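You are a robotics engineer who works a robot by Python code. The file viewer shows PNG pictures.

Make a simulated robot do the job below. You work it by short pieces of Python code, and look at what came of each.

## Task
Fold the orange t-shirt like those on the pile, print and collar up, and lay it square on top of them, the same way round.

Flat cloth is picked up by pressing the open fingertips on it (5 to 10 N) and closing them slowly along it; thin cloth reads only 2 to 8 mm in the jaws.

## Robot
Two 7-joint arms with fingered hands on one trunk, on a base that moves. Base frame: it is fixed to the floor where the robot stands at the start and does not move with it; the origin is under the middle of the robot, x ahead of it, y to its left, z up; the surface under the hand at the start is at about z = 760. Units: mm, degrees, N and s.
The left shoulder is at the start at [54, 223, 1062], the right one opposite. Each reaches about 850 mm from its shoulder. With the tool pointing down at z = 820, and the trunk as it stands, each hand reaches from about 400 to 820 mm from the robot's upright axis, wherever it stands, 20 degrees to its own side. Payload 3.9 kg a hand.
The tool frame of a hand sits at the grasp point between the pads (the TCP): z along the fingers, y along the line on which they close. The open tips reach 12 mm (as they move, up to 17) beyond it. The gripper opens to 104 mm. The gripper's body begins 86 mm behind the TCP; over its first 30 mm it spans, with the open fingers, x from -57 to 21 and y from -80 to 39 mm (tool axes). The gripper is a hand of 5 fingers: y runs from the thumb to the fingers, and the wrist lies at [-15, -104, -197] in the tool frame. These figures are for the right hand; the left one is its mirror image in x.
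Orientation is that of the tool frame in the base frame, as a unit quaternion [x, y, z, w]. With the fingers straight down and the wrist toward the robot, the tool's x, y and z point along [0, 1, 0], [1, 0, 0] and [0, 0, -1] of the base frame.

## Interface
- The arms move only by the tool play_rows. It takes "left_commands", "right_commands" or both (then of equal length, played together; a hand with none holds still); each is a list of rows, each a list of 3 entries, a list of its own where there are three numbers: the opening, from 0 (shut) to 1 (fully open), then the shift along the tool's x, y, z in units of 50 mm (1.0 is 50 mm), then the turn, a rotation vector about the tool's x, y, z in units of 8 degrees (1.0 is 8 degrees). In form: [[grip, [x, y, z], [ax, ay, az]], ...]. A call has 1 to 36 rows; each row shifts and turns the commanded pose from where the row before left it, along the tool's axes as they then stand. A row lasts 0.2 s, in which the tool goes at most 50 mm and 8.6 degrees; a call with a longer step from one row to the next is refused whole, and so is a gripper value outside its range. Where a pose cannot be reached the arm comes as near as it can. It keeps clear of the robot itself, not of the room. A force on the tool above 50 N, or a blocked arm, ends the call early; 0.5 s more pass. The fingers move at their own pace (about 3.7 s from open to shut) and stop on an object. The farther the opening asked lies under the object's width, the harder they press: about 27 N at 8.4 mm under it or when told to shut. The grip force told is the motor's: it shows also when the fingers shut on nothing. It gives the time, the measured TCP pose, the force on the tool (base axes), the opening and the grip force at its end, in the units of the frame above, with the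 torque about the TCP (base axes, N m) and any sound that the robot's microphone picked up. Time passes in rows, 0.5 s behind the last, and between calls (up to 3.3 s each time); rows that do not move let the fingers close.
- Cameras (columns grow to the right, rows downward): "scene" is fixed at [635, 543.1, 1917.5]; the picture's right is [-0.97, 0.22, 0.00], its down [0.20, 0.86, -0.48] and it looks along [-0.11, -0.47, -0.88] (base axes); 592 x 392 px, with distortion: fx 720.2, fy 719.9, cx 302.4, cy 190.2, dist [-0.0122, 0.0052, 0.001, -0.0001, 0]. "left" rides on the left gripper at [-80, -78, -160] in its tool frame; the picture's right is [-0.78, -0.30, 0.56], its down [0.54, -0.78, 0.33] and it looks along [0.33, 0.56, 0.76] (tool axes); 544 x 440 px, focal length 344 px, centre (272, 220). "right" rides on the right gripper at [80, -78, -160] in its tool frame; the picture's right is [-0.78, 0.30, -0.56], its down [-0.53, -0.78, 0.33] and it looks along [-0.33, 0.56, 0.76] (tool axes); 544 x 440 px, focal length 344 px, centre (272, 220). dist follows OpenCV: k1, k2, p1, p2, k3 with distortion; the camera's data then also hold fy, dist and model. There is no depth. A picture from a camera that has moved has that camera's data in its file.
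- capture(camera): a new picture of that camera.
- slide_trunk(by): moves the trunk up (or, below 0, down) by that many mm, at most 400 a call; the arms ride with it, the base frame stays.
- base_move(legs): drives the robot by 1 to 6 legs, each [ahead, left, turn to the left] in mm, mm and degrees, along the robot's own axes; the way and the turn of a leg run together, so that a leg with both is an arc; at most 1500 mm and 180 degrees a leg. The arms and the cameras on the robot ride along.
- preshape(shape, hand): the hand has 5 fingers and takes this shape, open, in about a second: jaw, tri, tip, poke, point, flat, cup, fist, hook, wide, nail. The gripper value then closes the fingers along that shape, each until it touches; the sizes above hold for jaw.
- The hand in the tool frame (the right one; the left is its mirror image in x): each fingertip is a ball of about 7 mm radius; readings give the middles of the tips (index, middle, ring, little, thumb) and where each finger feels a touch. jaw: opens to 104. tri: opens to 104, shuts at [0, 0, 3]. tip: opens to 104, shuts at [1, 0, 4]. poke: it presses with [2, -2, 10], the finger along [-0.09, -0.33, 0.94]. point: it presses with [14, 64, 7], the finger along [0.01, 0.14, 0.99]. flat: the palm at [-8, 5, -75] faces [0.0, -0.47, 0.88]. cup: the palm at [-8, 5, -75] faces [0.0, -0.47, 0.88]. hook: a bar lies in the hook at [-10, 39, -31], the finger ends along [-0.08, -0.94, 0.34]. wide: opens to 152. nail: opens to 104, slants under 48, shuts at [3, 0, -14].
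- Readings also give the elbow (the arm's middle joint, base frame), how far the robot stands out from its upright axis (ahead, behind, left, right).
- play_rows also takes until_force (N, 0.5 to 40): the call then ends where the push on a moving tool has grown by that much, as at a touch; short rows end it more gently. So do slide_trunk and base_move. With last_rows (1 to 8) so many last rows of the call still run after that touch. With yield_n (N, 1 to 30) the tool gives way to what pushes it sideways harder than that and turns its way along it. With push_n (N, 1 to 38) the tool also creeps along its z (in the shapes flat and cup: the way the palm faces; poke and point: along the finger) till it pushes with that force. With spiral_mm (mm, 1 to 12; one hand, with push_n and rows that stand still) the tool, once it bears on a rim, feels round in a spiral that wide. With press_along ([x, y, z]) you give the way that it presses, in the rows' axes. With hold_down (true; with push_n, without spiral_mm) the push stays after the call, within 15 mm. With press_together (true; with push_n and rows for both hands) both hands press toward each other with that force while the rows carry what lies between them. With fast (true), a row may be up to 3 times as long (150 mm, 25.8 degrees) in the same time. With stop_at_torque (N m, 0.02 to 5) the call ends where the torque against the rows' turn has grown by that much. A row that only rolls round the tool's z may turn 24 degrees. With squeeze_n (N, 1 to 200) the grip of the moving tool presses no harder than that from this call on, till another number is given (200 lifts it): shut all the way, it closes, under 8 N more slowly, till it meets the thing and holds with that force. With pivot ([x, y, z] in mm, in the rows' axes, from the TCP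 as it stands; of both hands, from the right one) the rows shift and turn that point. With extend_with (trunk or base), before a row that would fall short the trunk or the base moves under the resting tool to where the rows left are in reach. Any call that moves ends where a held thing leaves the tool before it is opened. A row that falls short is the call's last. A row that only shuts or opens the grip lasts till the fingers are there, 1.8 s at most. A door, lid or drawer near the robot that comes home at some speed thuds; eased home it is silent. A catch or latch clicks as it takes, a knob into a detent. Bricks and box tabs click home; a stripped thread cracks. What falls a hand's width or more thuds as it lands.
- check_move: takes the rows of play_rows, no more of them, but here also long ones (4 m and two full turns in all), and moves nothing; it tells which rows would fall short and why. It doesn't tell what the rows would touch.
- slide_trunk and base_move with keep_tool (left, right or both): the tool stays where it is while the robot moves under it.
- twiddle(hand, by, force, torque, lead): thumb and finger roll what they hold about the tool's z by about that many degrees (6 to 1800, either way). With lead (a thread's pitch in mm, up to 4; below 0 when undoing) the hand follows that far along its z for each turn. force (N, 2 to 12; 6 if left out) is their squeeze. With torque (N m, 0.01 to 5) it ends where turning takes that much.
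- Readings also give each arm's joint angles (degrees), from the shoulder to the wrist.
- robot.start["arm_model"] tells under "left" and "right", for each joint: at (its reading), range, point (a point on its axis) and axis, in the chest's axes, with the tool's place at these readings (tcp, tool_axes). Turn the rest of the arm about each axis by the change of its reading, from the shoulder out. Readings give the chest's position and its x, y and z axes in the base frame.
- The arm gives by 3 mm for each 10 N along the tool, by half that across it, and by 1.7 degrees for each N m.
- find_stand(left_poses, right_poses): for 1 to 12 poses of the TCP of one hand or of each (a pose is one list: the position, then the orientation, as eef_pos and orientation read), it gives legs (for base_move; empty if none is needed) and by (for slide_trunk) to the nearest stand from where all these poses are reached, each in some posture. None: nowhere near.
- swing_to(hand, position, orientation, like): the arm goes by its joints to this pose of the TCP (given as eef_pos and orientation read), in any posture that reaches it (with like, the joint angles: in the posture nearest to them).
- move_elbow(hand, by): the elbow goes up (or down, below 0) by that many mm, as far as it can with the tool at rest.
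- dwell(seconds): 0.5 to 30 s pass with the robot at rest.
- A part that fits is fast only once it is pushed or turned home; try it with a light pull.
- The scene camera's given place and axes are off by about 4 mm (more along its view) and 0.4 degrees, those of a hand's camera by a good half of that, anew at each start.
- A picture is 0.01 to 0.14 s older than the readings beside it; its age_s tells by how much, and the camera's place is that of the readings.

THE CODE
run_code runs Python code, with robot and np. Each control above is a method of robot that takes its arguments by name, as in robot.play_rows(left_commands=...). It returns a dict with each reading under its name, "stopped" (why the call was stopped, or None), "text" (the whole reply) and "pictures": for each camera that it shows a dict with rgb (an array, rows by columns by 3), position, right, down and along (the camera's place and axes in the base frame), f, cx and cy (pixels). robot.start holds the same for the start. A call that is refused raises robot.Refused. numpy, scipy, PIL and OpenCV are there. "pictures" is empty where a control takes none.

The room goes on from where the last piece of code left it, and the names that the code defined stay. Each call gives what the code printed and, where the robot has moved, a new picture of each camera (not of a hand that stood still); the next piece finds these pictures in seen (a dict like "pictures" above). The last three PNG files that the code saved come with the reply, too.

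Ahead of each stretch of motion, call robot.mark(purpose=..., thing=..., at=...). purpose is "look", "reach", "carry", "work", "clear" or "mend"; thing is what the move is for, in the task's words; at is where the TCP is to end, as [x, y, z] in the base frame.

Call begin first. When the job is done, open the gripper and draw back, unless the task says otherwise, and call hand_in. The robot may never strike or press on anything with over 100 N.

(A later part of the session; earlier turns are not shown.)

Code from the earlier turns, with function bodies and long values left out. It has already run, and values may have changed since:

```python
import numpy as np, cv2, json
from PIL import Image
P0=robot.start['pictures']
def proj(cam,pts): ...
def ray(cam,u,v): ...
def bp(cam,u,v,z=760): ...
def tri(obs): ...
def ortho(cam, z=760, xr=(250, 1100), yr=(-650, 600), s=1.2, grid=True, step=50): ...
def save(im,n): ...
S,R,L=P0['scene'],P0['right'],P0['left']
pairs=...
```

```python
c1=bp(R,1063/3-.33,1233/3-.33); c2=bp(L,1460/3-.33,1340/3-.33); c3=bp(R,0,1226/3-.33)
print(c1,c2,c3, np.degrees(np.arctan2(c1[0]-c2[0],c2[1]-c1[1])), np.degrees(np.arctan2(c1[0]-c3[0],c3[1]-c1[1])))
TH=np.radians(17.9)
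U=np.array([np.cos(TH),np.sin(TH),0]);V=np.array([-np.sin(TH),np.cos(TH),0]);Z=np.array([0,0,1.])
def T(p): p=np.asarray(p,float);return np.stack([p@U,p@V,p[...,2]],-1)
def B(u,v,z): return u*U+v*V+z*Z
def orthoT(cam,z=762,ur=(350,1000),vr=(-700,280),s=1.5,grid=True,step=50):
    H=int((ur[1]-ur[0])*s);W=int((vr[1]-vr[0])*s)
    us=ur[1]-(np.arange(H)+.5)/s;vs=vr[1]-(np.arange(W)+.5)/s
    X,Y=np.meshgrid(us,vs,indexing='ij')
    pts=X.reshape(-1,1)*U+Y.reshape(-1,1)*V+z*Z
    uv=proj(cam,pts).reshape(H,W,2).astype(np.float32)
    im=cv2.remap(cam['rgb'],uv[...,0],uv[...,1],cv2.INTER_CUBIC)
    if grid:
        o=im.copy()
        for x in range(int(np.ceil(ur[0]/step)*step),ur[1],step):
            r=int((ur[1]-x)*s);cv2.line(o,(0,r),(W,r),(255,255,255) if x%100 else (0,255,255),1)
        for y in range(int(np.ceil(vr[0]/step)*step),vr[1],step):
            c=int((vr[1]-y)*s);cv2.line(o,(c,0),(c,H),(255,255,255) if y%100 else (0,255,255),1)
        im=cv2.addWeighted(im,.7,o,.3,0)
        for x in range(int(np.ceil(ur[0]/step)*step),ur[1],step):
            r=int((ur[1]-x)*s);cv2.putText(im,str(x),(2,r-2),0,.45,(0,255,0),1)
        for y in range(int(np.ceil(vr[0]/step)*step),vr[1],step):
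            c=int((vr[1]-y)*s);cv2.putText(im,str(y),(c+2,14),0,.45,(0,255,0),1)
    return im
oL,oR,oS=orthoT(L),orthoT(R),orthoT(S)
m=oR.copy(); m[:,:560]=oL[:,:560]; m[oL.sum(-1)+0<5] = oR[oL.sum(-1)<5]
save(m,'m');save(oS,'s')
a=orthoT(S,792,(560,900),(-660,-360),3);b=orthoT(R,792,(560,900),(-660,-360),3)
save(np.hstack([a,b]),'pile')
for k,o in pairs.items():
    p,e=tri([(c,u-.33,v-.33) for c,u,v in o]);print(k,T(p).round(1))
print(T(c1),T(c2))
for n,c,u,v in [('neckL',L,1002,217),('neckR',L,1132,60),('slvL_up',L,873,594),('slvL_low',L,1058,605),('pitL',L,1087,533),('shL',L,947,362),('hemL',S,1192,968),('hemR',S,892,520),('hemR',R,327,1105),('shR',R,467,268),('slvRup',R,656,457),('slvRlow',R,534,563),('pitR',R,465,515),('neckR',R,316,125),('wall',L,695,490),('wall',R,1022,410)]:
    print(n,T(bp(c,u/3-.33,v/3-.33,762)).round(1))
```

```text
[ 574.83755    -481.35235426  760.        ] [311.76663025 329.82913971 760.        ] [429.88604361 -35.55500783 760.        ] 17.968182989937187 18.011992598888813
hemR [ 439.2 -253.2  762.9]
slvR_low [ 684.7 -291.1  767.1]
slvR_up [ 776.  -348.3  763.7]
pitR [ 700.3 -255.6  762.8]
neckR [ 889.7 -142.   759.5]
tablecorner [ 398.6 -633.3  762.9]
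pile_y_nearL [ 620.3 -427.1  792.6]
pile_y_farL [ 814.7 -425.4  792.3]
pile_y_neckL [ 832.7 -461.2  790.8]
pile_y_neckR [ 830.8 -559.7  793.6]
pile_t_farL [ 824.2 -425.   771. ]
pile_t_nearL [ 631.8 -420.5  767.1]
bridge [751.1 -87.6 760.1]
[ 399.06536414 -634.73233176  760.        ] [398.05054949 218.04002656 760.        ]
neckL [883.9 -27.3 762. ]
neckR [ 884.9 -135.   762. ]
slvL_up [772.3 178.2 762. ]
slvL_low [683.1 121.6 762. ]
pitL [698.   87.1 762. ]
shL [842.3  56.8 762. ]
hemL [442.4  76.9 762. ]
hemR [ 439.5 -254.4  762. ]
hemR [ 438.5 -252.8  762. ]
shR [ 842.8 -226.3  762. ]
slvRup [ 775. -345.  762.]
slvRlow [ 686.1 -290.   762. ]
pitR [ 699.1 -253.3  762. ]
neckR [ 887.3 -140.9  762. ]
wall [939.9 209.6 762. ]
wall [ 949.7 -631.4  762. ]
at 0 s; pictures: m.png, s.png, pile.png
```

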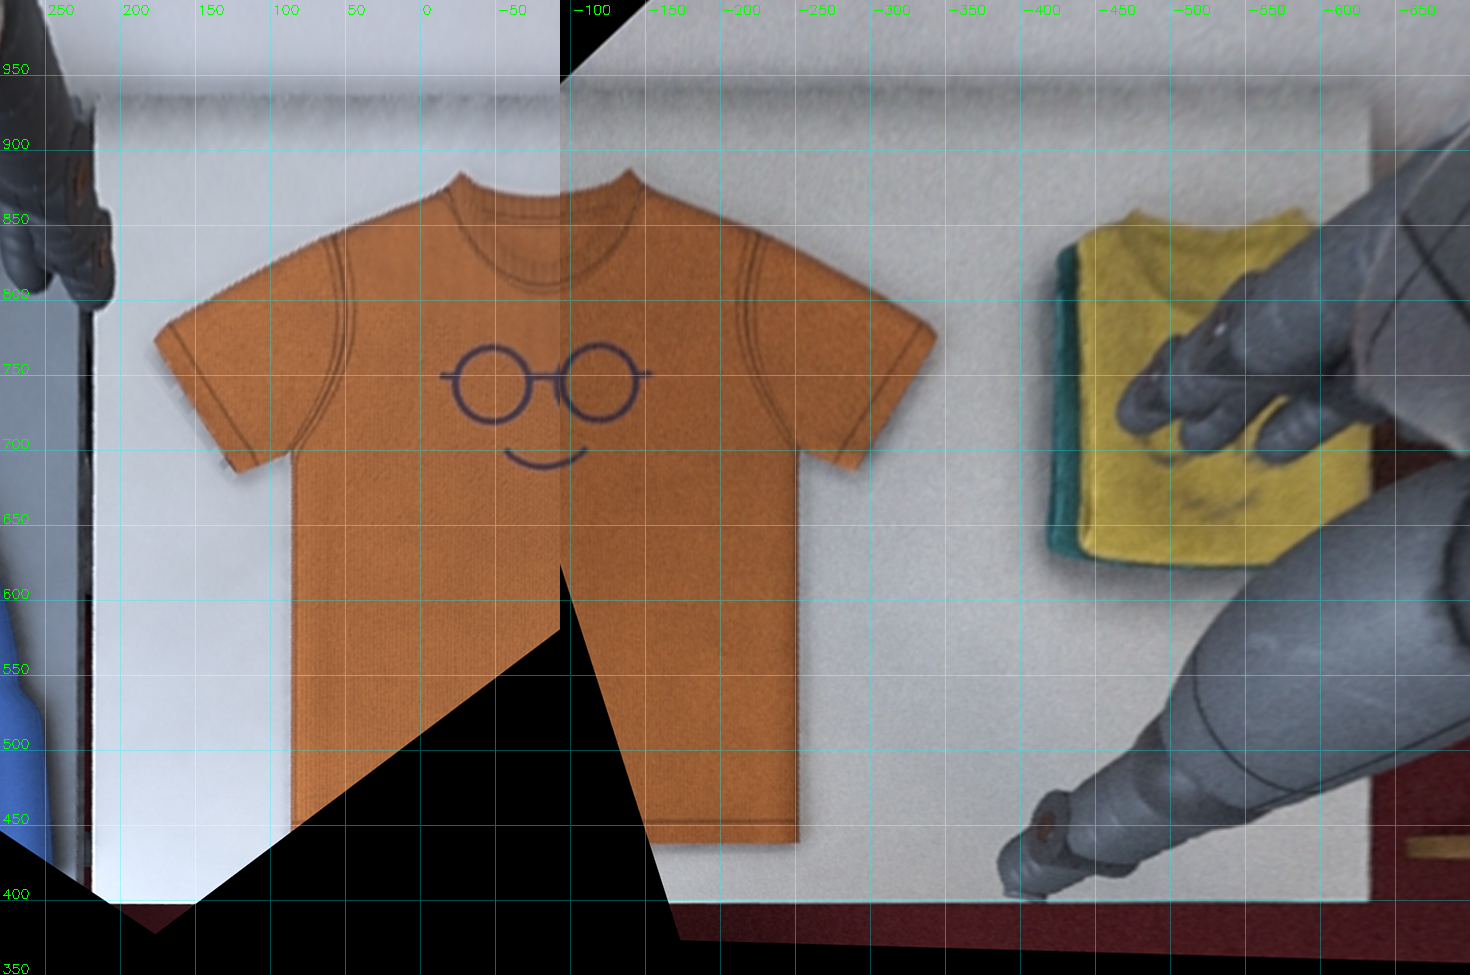

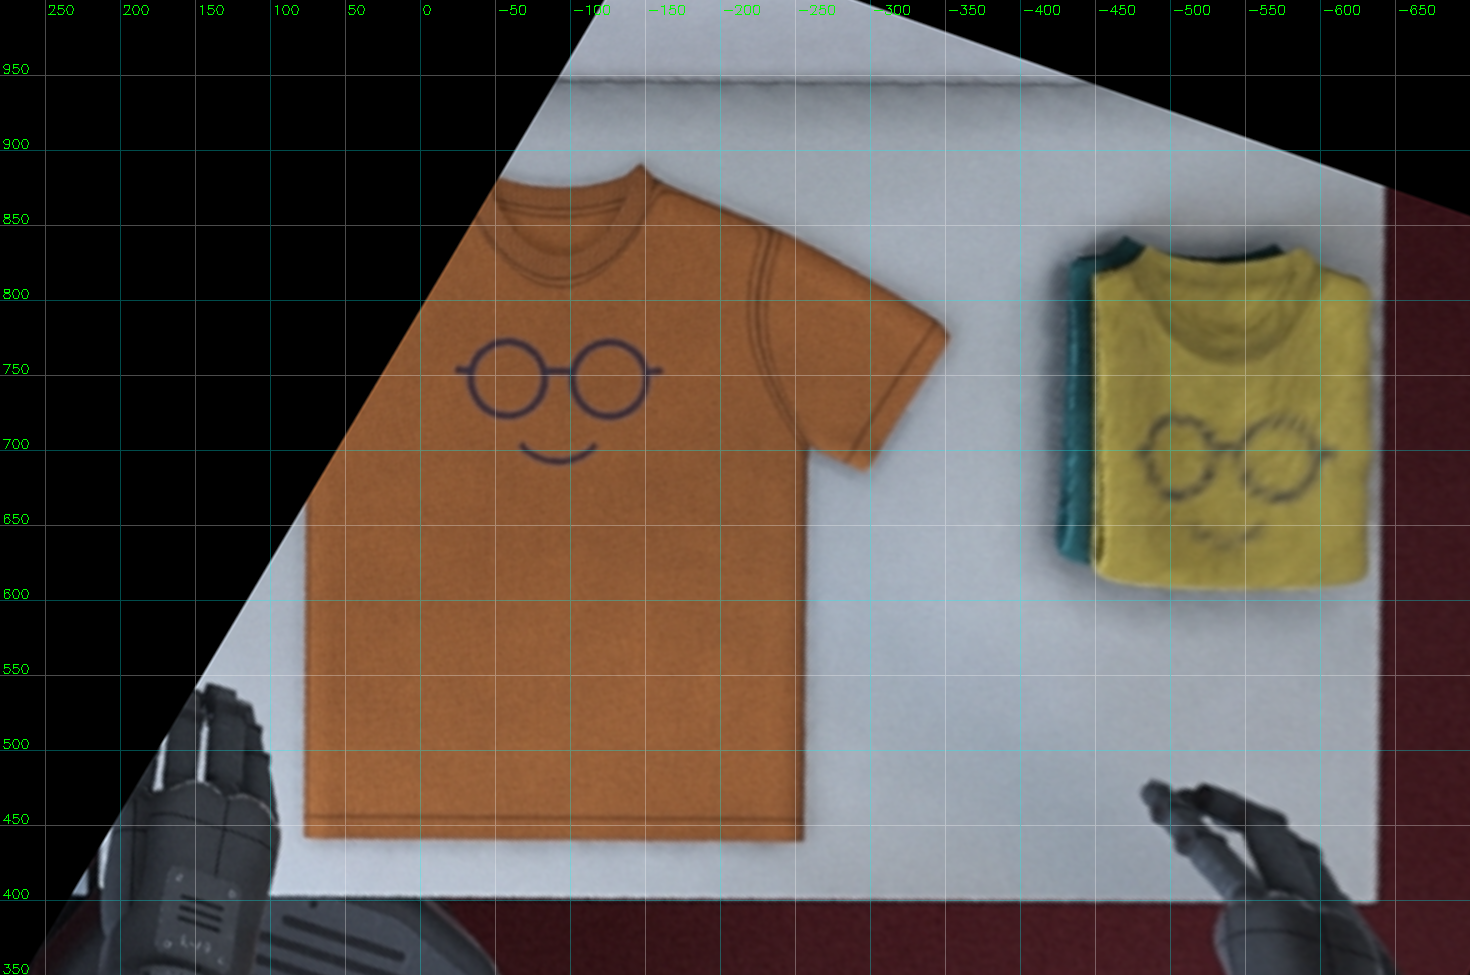

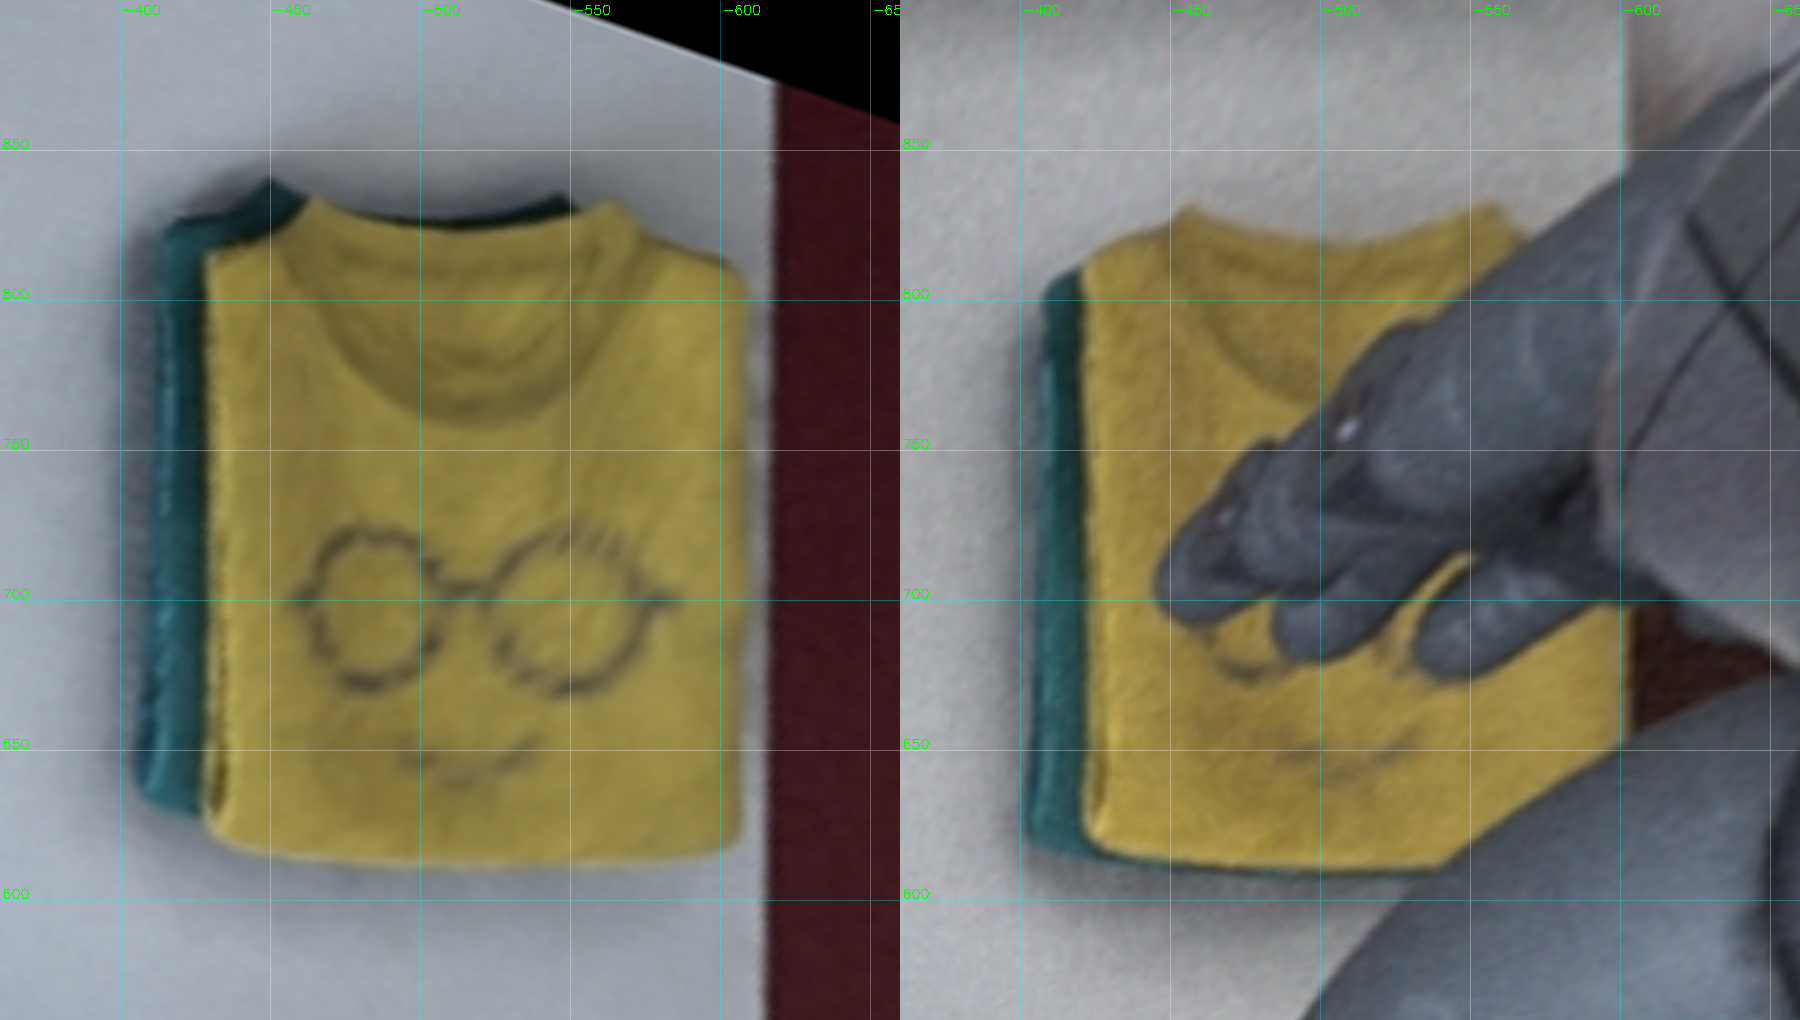

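```python
import time,os
print(os.cpu_count())
from scipy.spatial.transform import Rotation as Rot
from scipy.optimize import least_squares
R0=np.array([[0,1,0],[1,0,0],[0,0,-1.]]).T
def ori(yaw,pitch=0,roll=0):
    # yaw in table frame (0 = fingers side away from robot); pitch about tool x; roll about tool y
    return Rot.from_euler('z',np.degrees(TH)+yaw,degrees=True).as_matrix()@R0@Rot.from_euler('XY',[pitch,roll],degrees=True).as_matrix()
def pose(u,v,z,yaw,pitch=0,roll=0): return list(B(u,v,z))+list(Rot.from_matrix(ori(yaw,pitch,roll)).as_quat())
# base outline
px=np.array([(1170,810),(1192,718),(1242,638),(1322,574),(1440,553),(1545,566),(1640,612)])/3
for z in (100,150,200,250,300,350):
    p=np.array([bp(S,u,v,z) for u,v in px]);print(z,np.hypot(p[:,0],p[:,1]).round(),p[:,:2].round().tolist())
for yl,yr in [(-90,90),(-70,70),(-45,45),(0,0)]:
    lp=[pose(835,-172,771,yl),pose(835,10,970,yl),pose(835,-230,780,yl)]
    rp=[pose(462,-172,771,yr),pose(462,10,970,yr),pose(462,-230,780,yr)]
    r=robot.find_stand(left_poses=lp,right_poses=rp);print(yl,yr,r if r is None else {k:v for k,v in r.items() if k!='pictures'})
try:
    import numba;print(numba.__version__)
except Exception as e:print(e)
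```

```text
2
100 [270. 285. 306. 329. 337. 342. 337.] [[238.0, -127.0], [193.0, -211.0], [123.0, -280.0], [28.0, -328.0], [-90.0, -325.0], [-183.0, -289.0], [-254.0, -222.0]]
150 [272. 279. 291. 308. 309. 311. 305.] [[249.0, -109.0], [205.0, -190.0], [137.0, -257.0], [45.0, -304.0], [-70.0, -301.0], [-161.0, -266.0], [-229.0, -201.0]]
200 [275. 275. 279. 287. 282. 280. 272.] [[260.0, -91.0], [217.0, -169.0], [151.0, -234.0], [62.0, -280.0], [-50.0, -277.0], [-138.0, -243.0], [-205.0, -180.0]]
250 [280. 273. 269. 268. 255. 249. 240.] [[271.0, -72.0], [229.0, -148.0], [165.0, -212.0], [78.0, -256.0], [-30.0, -253.0], [-116.0, -220.0], [-180.0, -159.0]]
300 [287. 273. 261. 251. 230. 218. 208.] [[282.0, -54.0], [241.0, -128.0], [180.0, -189.0], [95.0, -232.0], [-10.0, -229.0], [-93.0, -197.0], [-156.0, -138.0]]
350 [295. 275. 255. 236. 206. 188. 176.] [[293.0, -35.0], [254.0, -107.0], [194.0, -166.0], [112.0, -208.0], [10.0, -206.0], [-71.0, -174.0], [-131.0, -117.0]]
-90 90 {'stopped': None, 'text': 'legs: [[225.0, 0.0, 0.0], [0.0, 0.0, -15.0]]\nby: 0.0', 'legs': [[225.0, 0.0, 0.0], [0.0, 0.0, -15.0]], 'by': 0.0}
-70 70 {'stopped': None, 'text': 'legs: [[225.0, 0.0, 0.0], [0.0, 0.0, -15.0]]\nby: 0.0', 'legs': [[225.0, 0.0, 0.0], [0.0, 0.0, -15.0]], 'by': 0.0}
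-45 45 {'stopped': None, 'text': 'legs: [[225.0, -75.0, 0.0]]\nby: 0.0', 'legs': [[225.0, -75.0, 0.0]], 'by': 0.0}
0 0 {'stopped': None, 'text': 'legs: [[150.0, 0.0, 0.0], [0.0, 0.0, -15.0]]\nby: 0.0', 'legs': [[150.0, 0.0, 0.0], [0.0, 0.0, -15.0]], 'by': 0.0}
No module named 'numba'
at 0 s; pictures: scene
```

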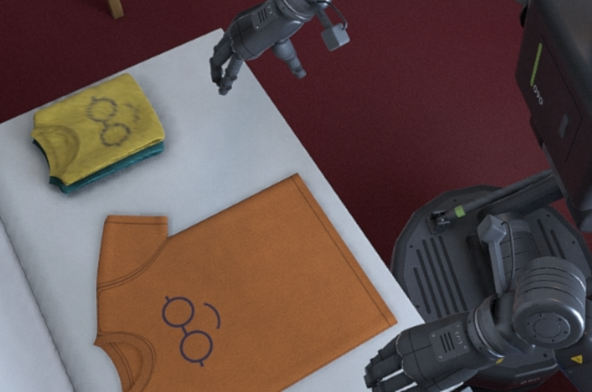

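```python
from scipy.spatial.transform import Slerp
state=dict(robot.start)
def cur(h,st=None):
    st=st or state
    return np.array(st[h+'_eef_pos'],float),Rot.from_quat(st[h+'_orientation']).as_matrix()
def rows_from(p0,Rm0,seq):
    rows=[];p,Rm=p0,Rm0
    for (q,Q,g) in seq:
        d=Rm.T@(q-p)/50;w=Rot.from_matrix(Rm.T@Q).as_rotvec(degrees=True)/8
        rows.append([float(g),[float(x) for x in d],[float(x) for x in w]]);p,Rm=q,Q
    return rows
def asif(p,Q,u0,v0,hd):
    # pose as it would be to the robot if it stood at (u0,v0), heading hd in table frame -> pose for present stand
    x,y,h=state['robot x, y, heading']
    A=Rot.from_euler('z',h-(np.degrees(TH)+hd),degrees=True).as_matrix()
    return A@(p-B(u0,v0,0))+np.array([x,y,0]),A@Q
def chk(h,ps,stand=None):
    seq=[]
    for (u,v,z,*o) in ps:
        p,Q=B(u,v,z),ori(*o)
        if stand: p,Q=asif(p,Q,*stand)
        seq.append((p,Q,.5))
    r=robot.check_move(**{h+'_commands':rows_from(*cur(h),seq)})
    return r['text']
t=time.time()
for stand in [(105,-120,0),(105,-120,-25),(105,-200,-15),(200,-120,0),(200,-120,-20)]:
    print(stand)
    print(' L',chk('left',[(835,-172,860,-75),(835,-172,771,-75),(835,10,970,-75),(835,-240,780,-75)],stand))
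    print(' R',chk('right',[(462,-172,860,75),(462,-172,771,75),(462,10,970,75),(462,-240,780,75)],stand))
print(time.time()-t)
```

```text
(105, -120, 0)
 L left hand would fall short: row 1, 2, 3, 4 (row 1: the arm is stretched; short by 55.0 mm and 8.0 degrees; no clear posture reaches the last pose from here; it does with the base 100.0 mm ahead and 0.0 to the left and the trunk moved by -150.0; with extend_with the robot looks for a place from which the rows are in reach)
left fingertips at the last pose, as now bent (base frame): [[740.0, -176.0, 778.0], [756.0, -172.0, 777.0], [773.0, -169.0, 781.0], [787.0, -162.0, 800.0], [715.0, -61.0, 779.0]]
 R every row is in reach
right fingertips at the last pose, as now bent (base frame): [[367.0, -61.0, 778.0], [384.0, -65.0, 777.0], [400.0, -69.0, 781.0], [414.0, -75.0, 800.0], [343.0, -176.0, 779.0]]
(105, -120, -25)
 L every row is in reach
left fingertips at the last pose, as now bent (base frame): [[745.0, 153.0, 778.0], [758.0, 164.0, 777.0], [772.0, 174.0, 781.0], [782.0, 186.0, 801.0], [674.0, 247.0, 780.0]]
 R right hand would fall short: row 1, 2, 3, 4 (row 1: joint 7 at its end (1 is at the shoulder); short by 57.0 mm and 16.0 degrees; another posture of the arm reaches the last pose; with extend_with the robot looks for a place from which the rows are in reach)
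right fingertips at the last pose, as now bent (base frame): [[359.0, 99.0, 778.0], [375.0, 103.0, 777.0], [392.0, 106.0, 781.0], [407.0, 107.0, 800.0], [385.0, -15.0, 779.0]]
(105, -200, -15)
 L every row is in reach
left fingertips at the last pose, as now bent (base frame): [[739.0, 99.0, 778.0], [754.0, 107.0, 777.0], [770.0, 114.0, 781.0], [781.0, 124.0, 800.0], [686.0, 203.0, 779.0]]
 R right hand would fall short: row 4 (row 4: joint 7 at its end (1 is at the shoulder); short by 7.0 mm and 0.0 degrees; another posture of the arm reaches the last pose; with extend_with the robot looks for a place from which the rows are in reach)
right fingertips at the last pose, as now bent (base frame): [[349.0, 113.0, 778.0], [366.0, 114.0, 777.0], [383.0, 114.0, 781.0], [398.0, 112.0, 800.0], [356.0, -4.0, 779.0]]
(200, -120, 0)
 L every row is in reach
left fingertips at the last pose, as now bent (base frame): [[645.0, -176.0, 778.0], [661.0, -172.0, 777.0], [678.0, -169.0, 781.0], [692.0, -162.0, 800.0], [620.0, -61.0, 779.0]]
 R right hand would fall short: row 1, 2, 3, 4 (row 1: joint 4 at its end (1 is at the shoulder); short by 64.0 mm and 13.0 degrees; the last pose is in reach with the trunk moved by 50.0 mm; with extend_with the robot looks for a place from which the rows are in reach)
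right fingertips at the last pose, as now bent (base frame): [[272.0, -62.0, 778.0], [289.0, -65.0, 777.0], [305.0, -69.0, 781.0], [319.0, -75.0, 800.0], [248.0, -176.0, 779.0]]
(200, -120, -20)
 L every row is in reach
left fingertips at the last pose, as now bent (base frame): [[666.0, 55.0, 778.0], [680.0, 64.0, 777.0], [695.0, 73.0, 781.0], [705.0, 84.0, 800.0], [604.0, 154.0, 779.0]]
 R every row is in reach
right fingertips at the last pose, as now bent (base frame): [[277.0, 35.0, 778.0], [294.0, 37.0, 777.0], [310.0, 39.0, 781.0], [326.0, 38.0, 800.0], [293.0, -81.0, 779.0]]
1.5947461128234863
at 0 s; pictures: scene
```

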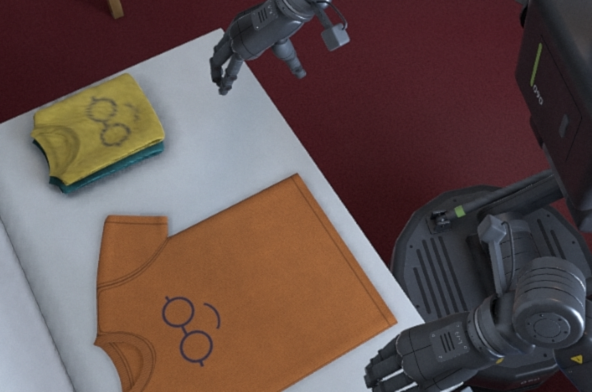

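```python
def oriT(yaw,tu=0,tv=0):
    # yaw in table frame, then tilt about table u (tu>0: tool z leans to +v) and table v (tv<0: tool z leans to +u)
    return Rot.from_rotvec(np.radians(tu)*U+np.radians(tv)*V).as_matrix()@ori(yaw)
def chk(h,ps,stand=None,full=False):
    seq=[]
    for (u,v,z,*o) in ps:
        p,Q=B(u,v,z),oriT(*o)
        if stand: p,Q=asif(p,Q,*stand)
        seq.append((p,Q,.5))
    r=robot.check_move(**{h+'_commands':rows_from(*cur(h),seq)})
    t=r['text'].split('\n')[0]
    return t if full else ('ok' if 'every row' in t else t[t.find('short:')+7:][:60])
def path(u,y):
    return [(u,-172,880,y),(u,-172,768,y),(u,-85,960,y,10),(u,-270,782,y,25),(u,-280,860,y,15),(u,-110,860,y),(u,-110,768,y),(u,-285,950,y,-10),(u,-125,785,y,-25)]
for u0 in (90,140):
  for hd in (-18,-8):
    for v0 in (-140,-200,-260):
        st=(u0,v0,hd)
        print(st)
        for y in (90,75):
            print('    ',y,'L',chk('left',path(838,-y),st),'| R',chk('right',path(465,y),st))
```

```text
(90, -140, -18)
     90 L row 1, 2, 3, 4, 5, 6, 7, 8, 9 (row 1: the arm is stretched;  | R row 1, 2, 3, 4, 5, 6, 7, 8, 9 (row 1: joint 7 at its end (1 
     75 L row 2, 4, 5, 6, 8, 9 (row 2: the arm is stretched; short by  | R row 1, 2, 3, 4, 5, 6, 7, 8, 9 (row 1: joint 7 at its end (1 
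(90, -200, -18)
     90 L row 1, 2, 3, 4, 5, 6, 7, 8, 9 (row 1: the arm is stretched;  | R row 1, 2, 3, 4, 5, 6, 7, 8, 9 (row 1: joint 7 at its end (1 
     75 L row 4, 5, 6, 8, 9 (row 4: the arm is stretched; short by 113 | R row 1, 2, 3, 4, 5, 6, 8, 9 (row 1: joint 7 at its end (1 is 
(90, -260, -18)
     90 L row 1, 2, 3, 4, 5, 6, 7, 8, 9 (row 1: the arm is stretched;  | R row 1, 2, 3, 4, 5, 6, 7, 8, 9 (row 1: joint 7 at its end (1 
     75 L row 4, 5, 9 (row 4: the arm is stretched; short by 50.0 mm a | R row 4, 5, 6, 8, 9 (row 4: joint 7 at its end (1 is at the sh
(90, -140, -8)
     90 L row 1, 2, 3, 4, 5, 6, 7, 8, 9 (row 1: the arm is stretched;  | R row 1, 2, 3, 4, 5, 6, 7, 8, 9 (row 1: joint 7 at its end (1 
     75 L row 1, 2, 3, 4, 5, 6, 7, 8, 9 (row 1: the arm is stretched;  | R row 1, 2, 4, 5, 6, 8, 9 (row 1: joint 7 at its end (1 is at 
(90, -200, -8)
     90 L row 1, 2, 3, 4, 5, 6, 7, 8, 9 (row 1: the arm is stretched;  | R row 1, 2, 3, 4, 5, 6, 7, 8, 9 (row 1: joint 7 at its end (1 
     75 L row 1, 2, 3, 4, 5, 6, 7, 8, 9 (row 1: the arm is stretched;  | R row 8, 9 (row 8: joint 3, 5 at its end (1 is at the shoulder
(90, -260, -8)
     90 L row 1, 2, 3, 4, 5, 6, 7, 8, 9 (row 1: the arm is stretched;  | R row 1, 2, 3, 4, 5, 6, 7, 8, 9 (row 1: joint 7 at its end (1 
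     75 L row 1, 2, 3, 4, 5, 6, 7, 8, 9 (row 1: the arm is stretched;  | R row 6, 7, 8, 9 (row 6: the arm would meet the robot's body; 
(140, -140, -18)
     90 L row 4, 5, 6 (row 4: joint 4 at its end (1 is at the shoulder | R row 1, 2, 3, 4, 5, 6, 7, 8, 9 (row 1: joint 7 at its end (1 
     75 L row 4, 5 (row 4: joint 4 at its end (1 is at the shoulder);  | R row 1, 4, 5, 6, 8, 9 (row 1: joint 7 at its end (1 is at the
(140, -200, -18)
     90 L row 4, 5 (row 4: the arm is stretched; short by 38.0 mm and  | R row 1, 2, 3, 4, 5, 6, 7, 8, 9 (row 1: joint 7 at its end (1 
     75 L ok | R row 4, 6, 7, 9 (row 4: joint 7 at its end (1 is at the shoul
(140, -260, -18)
     90 L ok | R row 1, 2, 3, 4, 5, 6, 7, 8, 9 (row 1: joint 7 at its end (1 
     75 L ok | R ok
(140, -140, -8)
     90 L row 1, 2, 3, 4, 5, 6, 7, 8, 9 (row 1: the arm is stretched;  | R row 1, 2, 3, 4, 5, 6, 7, 8, 9 (row 1: joint 7 at its end (1 
     75 L row 4, 5, 6, 8 (row 4: the arm is stretched; short by 146.0  | R row 4, 5, 6, 8, 9 (row 4: joint 7 at its end (1 is at the sh
(140, -200, -8)
     90 L row 1, 2, 3, 4, 5, 6, 7, 8, 9 (row 1: the arm is stretched;  | R row 1, 2, 3, 4, 5, 6, 7, 8, 9 (row 1: joint 7 at its end (1 
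     75 L row 4, 5 (row 4: joint 4 at its end (1 is at the shoulder);  | R ok
(140, -260, -8)
     90 L row 2, 3, 4, 5, 6, 7, 8, 9 (row 2: the arm is stretched; sho | R row 1, 2, 3, 4, 5, 6, 8, 9 (row 1: joint 7 at its end (1 is 
     75 L row 4 (row 4: the arm is stretched; short by 20.0 mm and 1.0 | R ok
at 0 s; pictures: scene
```

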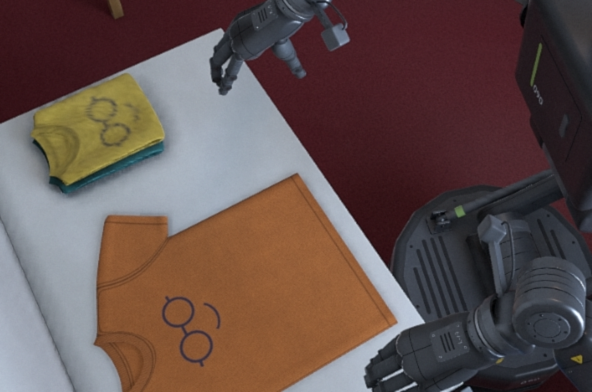

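```python
AM=robot.start['arm_model']
def rotm(a,t):
    c,s=np.cos(t),np.sin(t);x,y,z=a;C=1-c
    return np.array([[c+x*x*C,x*y*C-z*s,x*z*C+y*s],[y*x*C+z*s,c+y*y*C,y*z*C-x*s],[z*x*C-y*s,z*y*C+x*s,c+z*z*C]])
MD={h:dict(at=np.array(AM[h]['at']),rng=np.array(AM[h]['range']),pt=np.array(AM[h]['point']),ax=np.array([np.array(a)/np.linalg.norm(a) for a in AM[h]['axis']]),tcp=np.array(AM[h]['tcp']),Rt=Rot.from_matrix(np.array(AM[h]['tool_axes']).T).as_matrix()) for h in ('left','right')}
def fk(h,q):
    m=MD[h];Rm=np.eye(3);t=np.zeros(3);P=[];A=[]
    for i in range(7):
        P.append(Rm@m['pt'][i]+t);A.append(Rm@m['ax'][i])
        r=rotm(m['ax'][i],np.radians(q[i]-m['at'][i]))
        t=t+Rm@(m['pt'][i]-r@m['pt'][i]);Rm=Rm@r
    return Rm@m['tcp']+t,Rm@m['Rt'],np.array(P),np.array(A)
def ik(h,p,Q,q0,it=60):
    m=MD[h];q=np.array(q0,float);mid=m['rng'].mean(1);hw=(m['rng'][:,1]-m['rng'][:,0])/2
    for k in range(it):
        t,Rm,P,A=fk(h,q)
        e=np.r_[(p-t)/200,Rot.from_matrix(Q@Rm.T).as_rotvec()]
        J=np.vstack([np.cross(A,t-P).T/200,A.T])
        Jp=J.T@np.linalg.inv(J@J.T+1e-3*np.eye(6))
        s=(q-mid)/hw;g=-(s**5)*0.25*(k<it-10)
        dq=Jp@e+(np.eye(7)-Jp@J)@g
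        dq*=min(1,.3/np.abs(dq).max()) if np.abs(dq).max()>0 else 1
        q=np.clip(q+np.degrees(dq),m['rng'][:,0],m['rng'][:,1])
    t,Rm,P,A=fk(h,q)
    return q,np.linalg.norm(p-t)+3*np.degrees(Rot.from_matrix(Q@Rm.T).magnitude()),P
CH0=np.array(robot.start['chest position']);CR0=np.array(robot.start['chest axes']).T
def tochest(p,Q,stand,dz=0):
    u0,v0,hd=stand
    A=Rot.from_euler('z',-(np.degrees(TH)+hd),degrees=True).as_matrix()
    p=A@(p-B(u0,v0,0));Q=A@Q
    return CR0.T@(p-CH0-dz*Z),CR0.T@Q
def runpath(h,ps,stand,q0,dz=0,verbose=False):
    q=np.array(q0,float);worst=0;mm=999;out=[]
    for (u,v,z,*o) in ps:
        q,e,P=ik(h,*tochest(B(u,v,z),oriT(*o),stand,dz),q,40)
        r=MD[h]['rng'];mg=np.minimum(q-r[:,0],r[:,1]-q);mg[3]=min(r[3,1]-q[3],q[3]-20)
        worst=max(worst,e);mm=min(mm,mg.min())
        if verbose:print((u,v,z,*o),q.round(),round(e,1),(CR0@P[3]+CH0).round())
    return round(worst,1),round(mm,1)
qL=MD['left']['at'];qR=MD['right']['at']
print(fk('right',qL)[:2]);print(fk('left',qL)[:2])
print(runpath('left',path(838,-80),(140,-260,-18),qL,verbose=True))
print(runpath('right',path(465,80),(140,-260,-18),qR,verbose=True))
print(runpath('right',path(465,80),(140,-260,-18),qL,verbose=True))
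print('mirror')
print(runpath('right',path(838,80),(140,-130,18),qR,verbose=True))
print(runpath('left',path(465,-80),(140,-130,18),qL,verbose=True))
```

```text
(array([ 418.83086925, -346.05679935,   23.99080322]), array([[ 6.28708409e-04,  9.88100820e-01,  1.53806286e-01],
       [ 9.99994001e-01, -1.14512441e-03,  3.26900638e-03],
       [ 3.40623522e-03,  1.53803308e-01, -9.88095613e-01]]))
(array([418.7, 343.9,  24.6]), array([[-0.00100066,  0.98811655,  0.15370323],
       [ 0.99999861,  0.00119397, -0.00116543],
       [-0.0013351 ,  0.15370185, -0.98811637]]))
(838, -172, 880, -80) [ 84.  41. -53.  56.  94. -82. -52.] 0.0 [ 307.  424. 1007.]
(838, -172, 768, -80) [ 73.  38. -52.  52.  92. -73. -59.] 0.0 [298. 414. 956.]
(838, -85, 960, -80, 10) [101.  45. -69.  50.  99. -92. -55.] 0.0 [ 296.  443. 1081.]
(838, -270, 782, -80, 25) [ 89.  17. -76.  38.  81. -78. -44.] 0.0 [ 369.  300. 1013.]
(838, -280, 860, -80, 15) [ 93.  22. -70.  45.  87. -80. -43.] 0.0 [ 363.  330. 1039.]
(838, -110, 860, -80) [ 83.  47. -57.  55. 100. -81. -59.] 0.0 [ 283.  452. 1009.]
(838, -110, 768, -80) [ 72.  44. -52.  51.  97. -75. -66.] 0.0 [279. 440. 963.]
(838, -285, 950, -80, -10) [ 90.  30. -51.  52.  96. -79. -45.] 0.0 [ 343.  374. 1028.]
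(838, -125, 785, -80, -25) [ 63.  39. -26.  41. 104. -82. -79.] 0.0 [274. 423. 924.]
(np.float64(0.0), np.float64(17.8))
(465, -172, 880, 80) [ 104.    2.  -91.  109.  -93.   51. -168.] 0.0 [ 380. -212. 1091.]
(465, -172, 768, 80) [ 106.   -4. -114.  106. -102.   28. -160.] 0.0 [ 377. -182. 1096.]
(465, -85, 960, 80, 10) [ 108.   -8.  -84.  100.  -89.   47. -166.] 0.0 [ 371. -158. 1116.]
(465, -270, 782, 80, 25) [  63.   30.  -77.  114.  -90.   41. -172.] 139.6 [ 296. -369.  896.]
(465, -280, 860, 80, 15) [  83.   29.  -80.  121.  -90.   48. -172.] 69.3 [ 339. -363.  983.]
(465, -110, 860, 80) [ 105.  -10.  -95.  100.  -94.   47. -165.] 0.0 [ 372. -148. 1094.]
(465, -110, 768, 80) [ 101.  -13. -109.   97. -103.   35. -160.] 0.0 [ 369. -133. 1067.]
(465, -285, 950, 80, -10) [ 100.   13.  -72.  114.  -85.   79. -172.] 16.7 [ 377. -278. 1076.]
(465, -125, 785, 80, -25) [  98.  -23.  -99.   85.  -97.   70. -169.] 8.1 [ 347.  -77. 1053.]
(np.float64(139.6), np.float64(0.0))
(465, -172, 880, 80) [ 90.   1. -80. 109.  79. -65.  10.] 0.0 [ 378. -207. 1017.]
(465, -172, 768, 80) [ 75.   2. -87. 106.  65. -61.   4.] 0.0 [ 354. -215.  931.]
(465, -85, 960, 80, 10) [101.  -9. -78. 100.  85. -55.  14.] 0.0 [ 374. -152. 1078.]
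(465, -270, 782, 80, 25) [ 64.  31. -79. 115.  90. -39. -30.] 0.0 [ 294. -374.  898.]
(465, -280, 860, 80, 15) [ 75.  27. -72. 121.  86. -55. -11.] 0.0 [ 330. -357.  947.]
(465, -110, 860, 80) [ 91. -10. -85. 100.  76. -61.  12.] 0.0 [ 370. -149. 1021.]
(465, -110, 768, 80) [ 75.  -9. -89.  97.  63. -61.   7.] 0.0 [ 348. -155.  934.]
(465, -285, 950, 80, -10) [105.  14. -77. 114.  98. -74.   3.] 0.0 [ 374. -285. 1100.]
(465, -125, 785, 80, -25) [ 90. -23. -93.  85.  75. -78.  10.] 0.0 [ 344.  -77. 1014.]
(np.float64(0.0), np.float64(0.1))
mirror
(838, -172, 880, 80) [  89.   32.  -56.   45.  -87.   81. -172.] 223.6 [ 339. -381. 1022.]
(838, -172, 768, 80) [  80.   28.  -54.   36.  -89.   73. -172.] 262.6 [ 339. -360.  975.]
(838, -85, 960, 80, 10) [  94.   23.  -49.   40.  -88.   81. -172.] 206.8 [ 362. -335. 1048.]
(838, -270, 782, 80, 25) [  82.   30.  -26.    4.  -83.   87. -172.] 382.3 [ 334. -379.  995.]
(838, -280, 860, 80, 15) [  84.   35.  -33.   23.  -88.   89. -172.] 318.9 [ 325. -400. 1011.]
(838, -110, 860, 80) [  88.   24.  -57.   41.  -90.   77. -172.] 216.2 [ 356. -341. 1016.]
(838, -110, 768, 80) [  82.   20.  -57.   32.  -89.   70. -172.] 252.8 [ 357. -320.  982.]
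(838, -285, 950, 80, -10) [ 101.   37.  -63.   38.  -88.   93. -172.] 249.0 [ 327. -404. 1081.]
(838, -125, 785, 80, -25) [  93.   10.  -82.   21.  -91.   76. -172.] 225.3 [ 378. -260. 1031.]
(np.float64(382.3), np.float64(-16.2))
(465, -172, 880, -80) [ 88.   8. -78. 114.  81. -67.   6.] 0.0 [ 376.  251. 1006.]
(465, -172, 768, -80) [ 74.  10. -85. 111.  67. -62.   0.] 0.0 [350. 261. 927.]
(465, -85, 960, -80, 10) [105.  18. -75. 115. 101. -75.   1.] 0.0 [ 369.  304. 1104.]
(465, -270, 782, -80, 25) [ 89. -23. -93.  84.  75. -78.   9.] 8.9 [ 342.   77. 1009.]
(465, -280, 860, -80, 15) [100. -19. -88.  90.  84. -70.  12.] 0.0 [ 357.   98. 1070.]
(465, -110, 860, -80) [ 88.  20. -81. 119.  85. -63.  -1.] 0.0 [ 363.  319. 1009.]
(465, -110, 768, -80) [ 74.  21. -83. 116.  72. -61.  -6.] 0.0 [339. 321. 933.]
(465, -285, 950, -80, -10) [ 98.  -6. -78. 103.  84. -56.  13.] 0.0 [ 378.  171. 1062.]
(465, -125, 785, -80, -25) [ 63.  30. -78. 115.  89. -40. -29.] 0.0 [294. 370. 894.]
(np.float64(8.9), np.float64(0.0))
at 0 s; pictures: none, as the robot has not moved
```

```python
def path(u,y):
    return [(u,-172,768,y),(u,-85,960,y,10),(u,-270,782,y,22),(u,-110,768,y),(u,-285,950,y,-8),(u,-125,785,y,-22)]
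qLf=[84,41,-53,56,94,-82,-52];qRn=[90,1,-80,109,79,-65,10]
for u0 in (95,140,180):
    res=[]
    for hd in (-30,-24,-18,-12):
        for v0 in (-140,-180,-220,-260):
            st=(u0,v0,hd)
            a=runpath('left',path(836,-80),st,qLf);b=runpath('right',path(465,85),st,qRn)
            res.append((max(a[0],b[0])>1,-min(a[1],b[1]),st,tuple(map(float,a)),tuple(map(float,b))))
    res.sort()
    for r in res[:4]:print(r[2:])
```

```text
((95, -180, -30), (0.0, 0.2), (0.0, 1.8))
((95, -260, -30), (0.0, 16.2), (140.7, 0.0))
((95, -260, -24), (0.0, 3.0), (70.5, 0.0))
((95, -220, -30), (0.0, 14.5), (61.1, 0.0))
((140, -140, -30), (0.0, 21.8), (0.0, 11.1))
((140, -180, -24), (0.0, 18.0), (0.0, 10.1))
((140, -220, -18), (0.0, 11.8), (0.0, 9.1))
((140, -180, -30), (0.0, 25.3), (0.0, 4.4))
((180, -140, -24), (0.0, 28.4), (0.0, 17.8))
((180, -180, -18), (0.0, 25.6), (0.0, 16.1))
((180, -220, -12), (0.0, 21.3), (0.0, 14.5))
((180, -140, -18), (0.0, 13.4), (0.0, 18.3))
at 0 s; pictures: none, as the robot has not moved
```

```python
def upd(r,show=True):
    global state
    state.update({k:v for k,v in r.items() if k!='pictures'})
    if show:
        print('t',r.get('time_s'),'stopped:',r.get('stopped'),'| base',state['robot x, y, heading'],'chest',state['chest position'])
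        for h in('left','right'):
            print(' ',h,T(state[h+'_eef_pos']).round(1),'F',state[h+'_force'],'gap',state[h+'_finger_gap'],'grip',state[h+'_grasp_force'],'q',np.round(state[h+'_joint angles']).astype(int).tolist())
    return r
def ease(n):
    t=np.arange(1,n+1)/n
    return .5*(t*t*(3-2*t))+.5*t
def seg(a,b,n,e=True):
    (p,P,g),(q,Q,k)=a,b
    w=Rot.from_matrix(P.T@Q).as_rotvec()
    ts=ease(n) if e else np.arange(1,n+1)/n
    return [(p+(q-p)*t,P@Rot.from_rotvec(w*t).as_matrix(),g+(k-g)*t) for t in ts]
GR={'left':1.,'right':1.}
def now(h): return (*cur(h),GR[h])
def W(u,v,z,yaw,tu=0,tv=0,g=.45): return (B(u,v,z),oriT(yaw,tu,tv),g)
def play(l=None,r=None,check=True,dry=False,**kw):
    a={}
    if l is not None:a['left_commands']=rows_from(*cur('left'),l)
    if r is not None:a['right_commands']=rows_from(*cur('right'),r)
    if check or dry:
        t=robot.check_move(**a)['text']
        bad='short' in t
        if bad or dry: print('\n'.join(x for x in t.split('\n') if 'fingertips' not in x))
        if bad or dry: return None
    res=robot.play_rows(**a,**kw)
    if l is not None:GR['left']=l[-1][2]
    if r is not None:GR['right']=r[-1][2]
    return upd(res)
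STA=(160,-180,-22)
pl,Ql=asif(B(836,-172,900),oriT(-80),*STA)
pr,Qr=asif(B(465,-172,900),oriT(85),*STA)
print(pl,pr)
q,e,P=ik('right',*tochest(B(465,-172,900),oriT(85),STA),qRn);print(q,e)
robot.mark(purpose='reach',thing='orange t-shirt',at=[float(x) for x in B(836,-172,900)])
r=play(l=seg(now('left'),(pl,Ql,.45),10))
robot.mark(purpose='reach',thing='orange t-shirt',at=[float(x) for x in B(465,-172,900)])
try:
    r=upd(robot.swing_to(hand='right',position=[float(x) for x in pr],orientation=[float(x) for x in Rot.from_matrix(Qr).as_quat()],like=[float(x) for x in q]))
    print(r['text'])
except robot.Refused as e: print('refused',e)
```

```text
[624.16578904 263.12733657 900.        ] [280.66780207 122.94840466 900.        ]
[ 93.06980837  10.85484312 -78.20555335 115.66123588  91.45490566
 -65.09795762  -3.03301586] 3.312496468884231e-13
t 3.2 stopped: None | base [1.3, 0.3, 0.2] chest [16.8, 0.7, 1067.6]
  left [673.9  58.  900.8] F [0.0, 0.1, 0.0] gap 46.2 grip 0.0 q [79, 40, -43, 69, 85, -85, -37]
  right [ 480.6 -272.  1048.5] F [0.1, 0.0, -0.1] gap 103.6 grip 0.1 q [111, 33, -71, 101, -110, 97, -117]
t 8.8 stopped: None | base [1.3, 0.3, 0.2] chest [16.9, 1.6, 1066.7]
  left [674.   58.2 901.1] F [0.0, 0.2, 0.0] gap 46.2 grip 0.1 q [79, 40, -43, 69, 85, -85, -37]
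  right [305.4  30.5 899.5] F [0.1, 0.1, 0.1] gap 103.6 grip 0.1 q [92, 10, -77, 116, 91, -67, -3]
time_s: 8.8
left_eef_pos: [623.5, 262.5, 901.1]
left_orientation: [0.961, 0.276, 0.001, -0.001]
left_force: [0.0, 0.2, 0.0]
left_torque: [-0.03, 0.01, 0.0]
left_finger_gap: 46.2
left_grasp_force: 0.1
left_shape: jaw
left_fingertips: [[-6.0, 30.1, 4.5], [11.4, 31.2, 3.6], [26.9, 31.4, 0.0], [42.1, 33.6, -11.6], [0.3, -31.7, 3.2]]
left_joint angles: [79.1, 39.6, -43.4, 69.0, 84.6, -84.8, -37.2]
left_elbow: [305.0, 421.0, 987.0]
right_eef_pos: [281.2, 122.9, 899.5]
right_orientation: [-0.15, 0.989, 0.0, -0.001]
right_force: [0.1, 0.1, 0.1]
right_torque: [-0.02, 0.02, 0.0]
right_finger_gap: 103.6
right_grasp_force: 0.1
right_shape: jaw
right_fingertips: [[5.7, 58.1, 3.5], [-10.0, 58.6, 3.5], [-27.7, 59.7, -0.1], [-43.3, 57.6, -18.9], [-0.5, -58.7, 2.2]]
right_joint angles: [92.0, 10.5, -76.8, 115.8, 90.8, -66.6, -2.9]
right_elbow: [378.0, -264.0, 1027.0]
trunk travel left (down, up): [-185.0, 206.0]
robot x, y, heading: [1.3, 0.3, 0.2]
stands out: [690.0, 420.0, 500.0, 330.0]
chest position: [16.9, 1.6, 1066.7]
chest axes: [[0.9879, -0.0002, -0.1552], [0.0, 1.0, -0.0015], [0.1552, 0.0015, 0.9879]]
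at 9 s; pictures: scene, right, left
```

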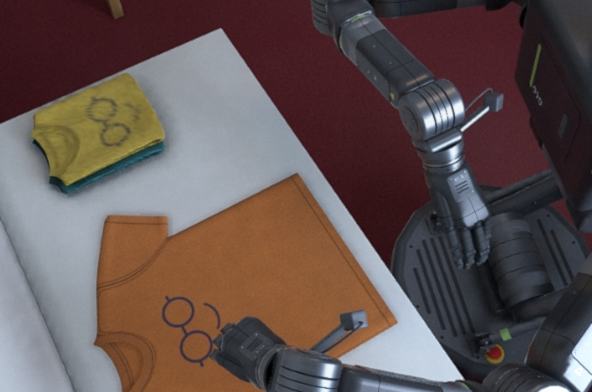

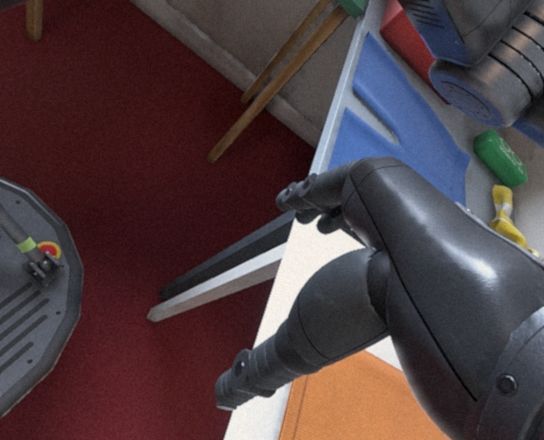

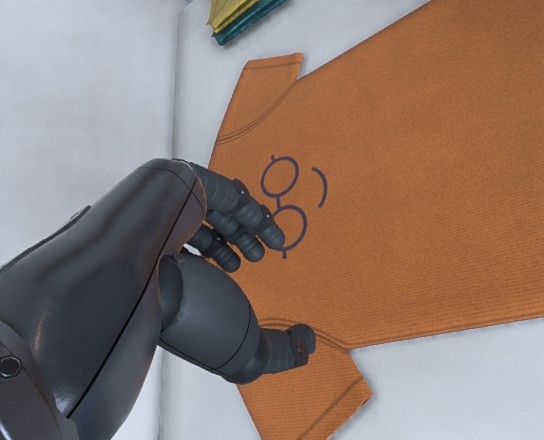

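```python
print(state['time_s'])
P1={k:dict(v) for k,v in seen.items()}
print('leg foot',T(bp(P1['right'],152,318,0)).round(), 'base rim',[np.hypot(*bp(P1['right'],u,v,205)[:2]).round() for u,v in [(83,270),(78,320),(50,370),(60,215)]])
def path(u,y):
    return [(u,-172,768,y),(u,-85,960,y,10),(u,-270,782,y,25),(u,-280,860,y,15),(u,-110,860,y),(u,-110,768,y),(u,-285,960,y,-10),(u,-125,785,y,-25),(u,-100,860,y,-15)]
for st in [(160,-180,-22),(175,-175,-21),(175,-190,-18),(185,-170,-20)]:
    print(st)
    for y in (88,80):
        print('    ',y,'L',chk('left',path(840,-y),st),'| R',chk('right',path(462,y),st))
    print('  mid',chk('left',[(660,-130,860,-25),(660,-130,770,-25),(660,-130,1030,-25)],st),chk('right',[(660,-265,860,25),(660,-265,770,25),(660,-265,1030,25)],st))
save(cv2.resize(P1['scene']['rgb'][150:392,360:592],None,fx=4,fy=4,interpolation=cv2.INTER_CUBIC),'a')
```

```text
8.8
leg foot [443. 184.   0.] base rim [np.float64(272.0), np.float64(272.0), np.float64(270.0), np.float64(276.0)]
(160, -180, -22)
     88 L ok | R ok
     80 L ok | R ok
  mid ok ok
(175, -175, -21)
     88 L ok | R ok
     80 L ok | R ok
  mid ok ok
(175, -190, -18)
     88 L ok | R ok
     80 L ok | R ok
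  mid ok ok
(185, -170, -20)
     88 L ok | R ok
     80 L ok | R ok
  mid ok ok
at 9 s; pictures: scene, a.png
```

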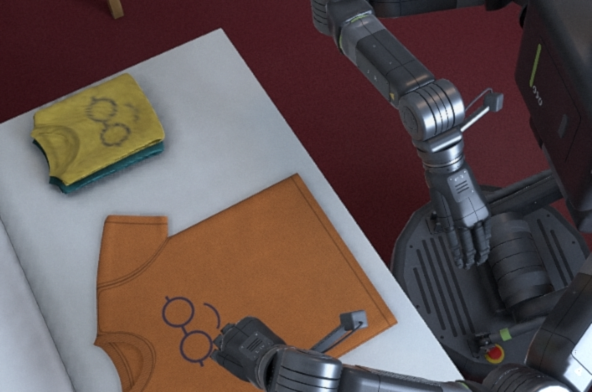

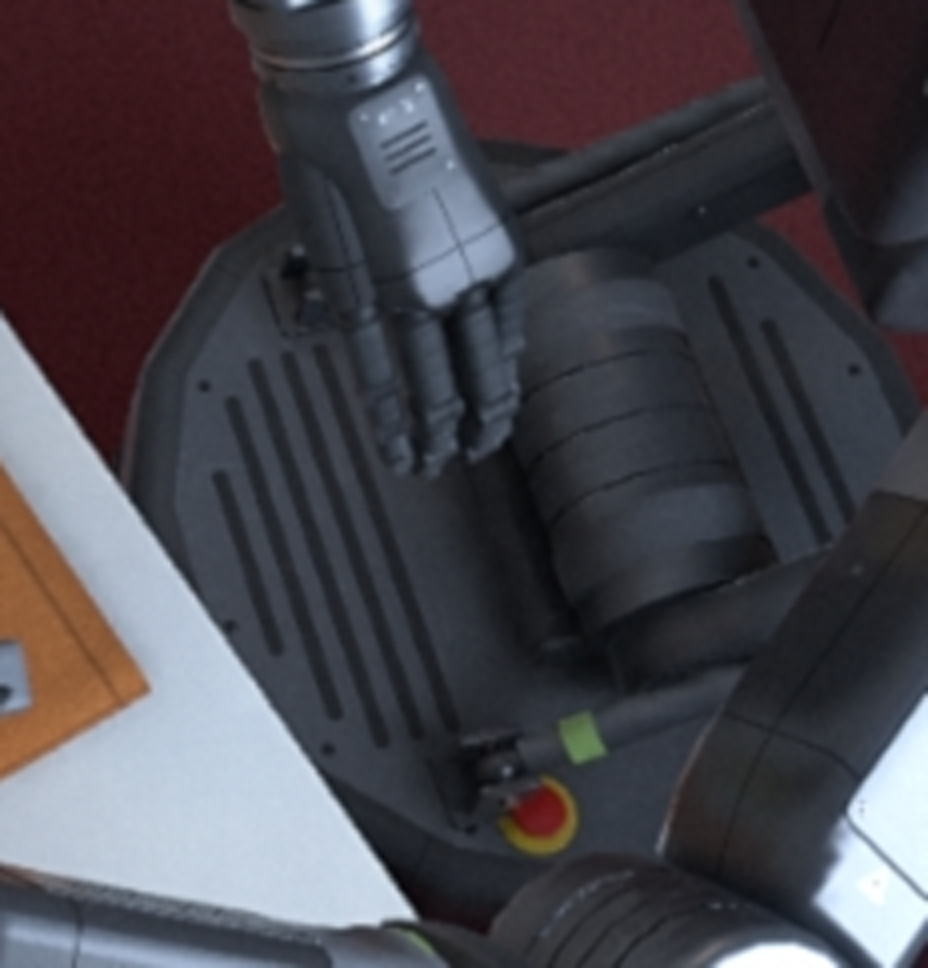

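```python
def leg_to(u0,v0,hd):
    x,y,h=state['robot x, y, heading'];tgt=B(u0,v0,0)[:2]-[x,y];dh=np.degrees(TH)+hd-h
    a=np.radians(h+dh/2);d=np.array([[np.cos(a),np.sin(a)],[-np.sin(a),np.cos(a)]])@tgt
    k=1 if abs(dh)<1e-3 else np.radians(dh/2)/np.sin(np.radians(dh/2))
    return [float(d[0]*k),float(d[1]*k),float(dh)]
lg=leg_to(163,-180,-22);print(lg)
robot.mark(purpose='reach',thing='orange t-shirt',at=[float(x) for x in B(838,-172,900)])
r=upd(robot.base_move(legs=[lg]))
x,y,h=state['robot x, y, heading'];print(T([x,y,0]),h-17.9)
```

```text
[213.19691007267124, -114.3280608999822, -4.300000000000002]
t 11.3 stopped: None | base [207.9, -123.0, -4.4] chest [224.2, -121.6, 1066.7]
  left [ 836.2 -173.8  901.5] F [-0.3, 0.2, -0.2] gap 46.2 grip 0.1 q [79, 40, -43, 69, 85, -85, -37]
  right [ 466.4 -172.5  900.3] F [0.0, 0.3, 0.2] gap 103.6 grip 0.1 q [92, 10, -77, 116, 91, -67, -3]
[ 160.03161258 -180.94555252    0.        ] -22.299999999999997
at 11 s; pictures: scene, right, left
```

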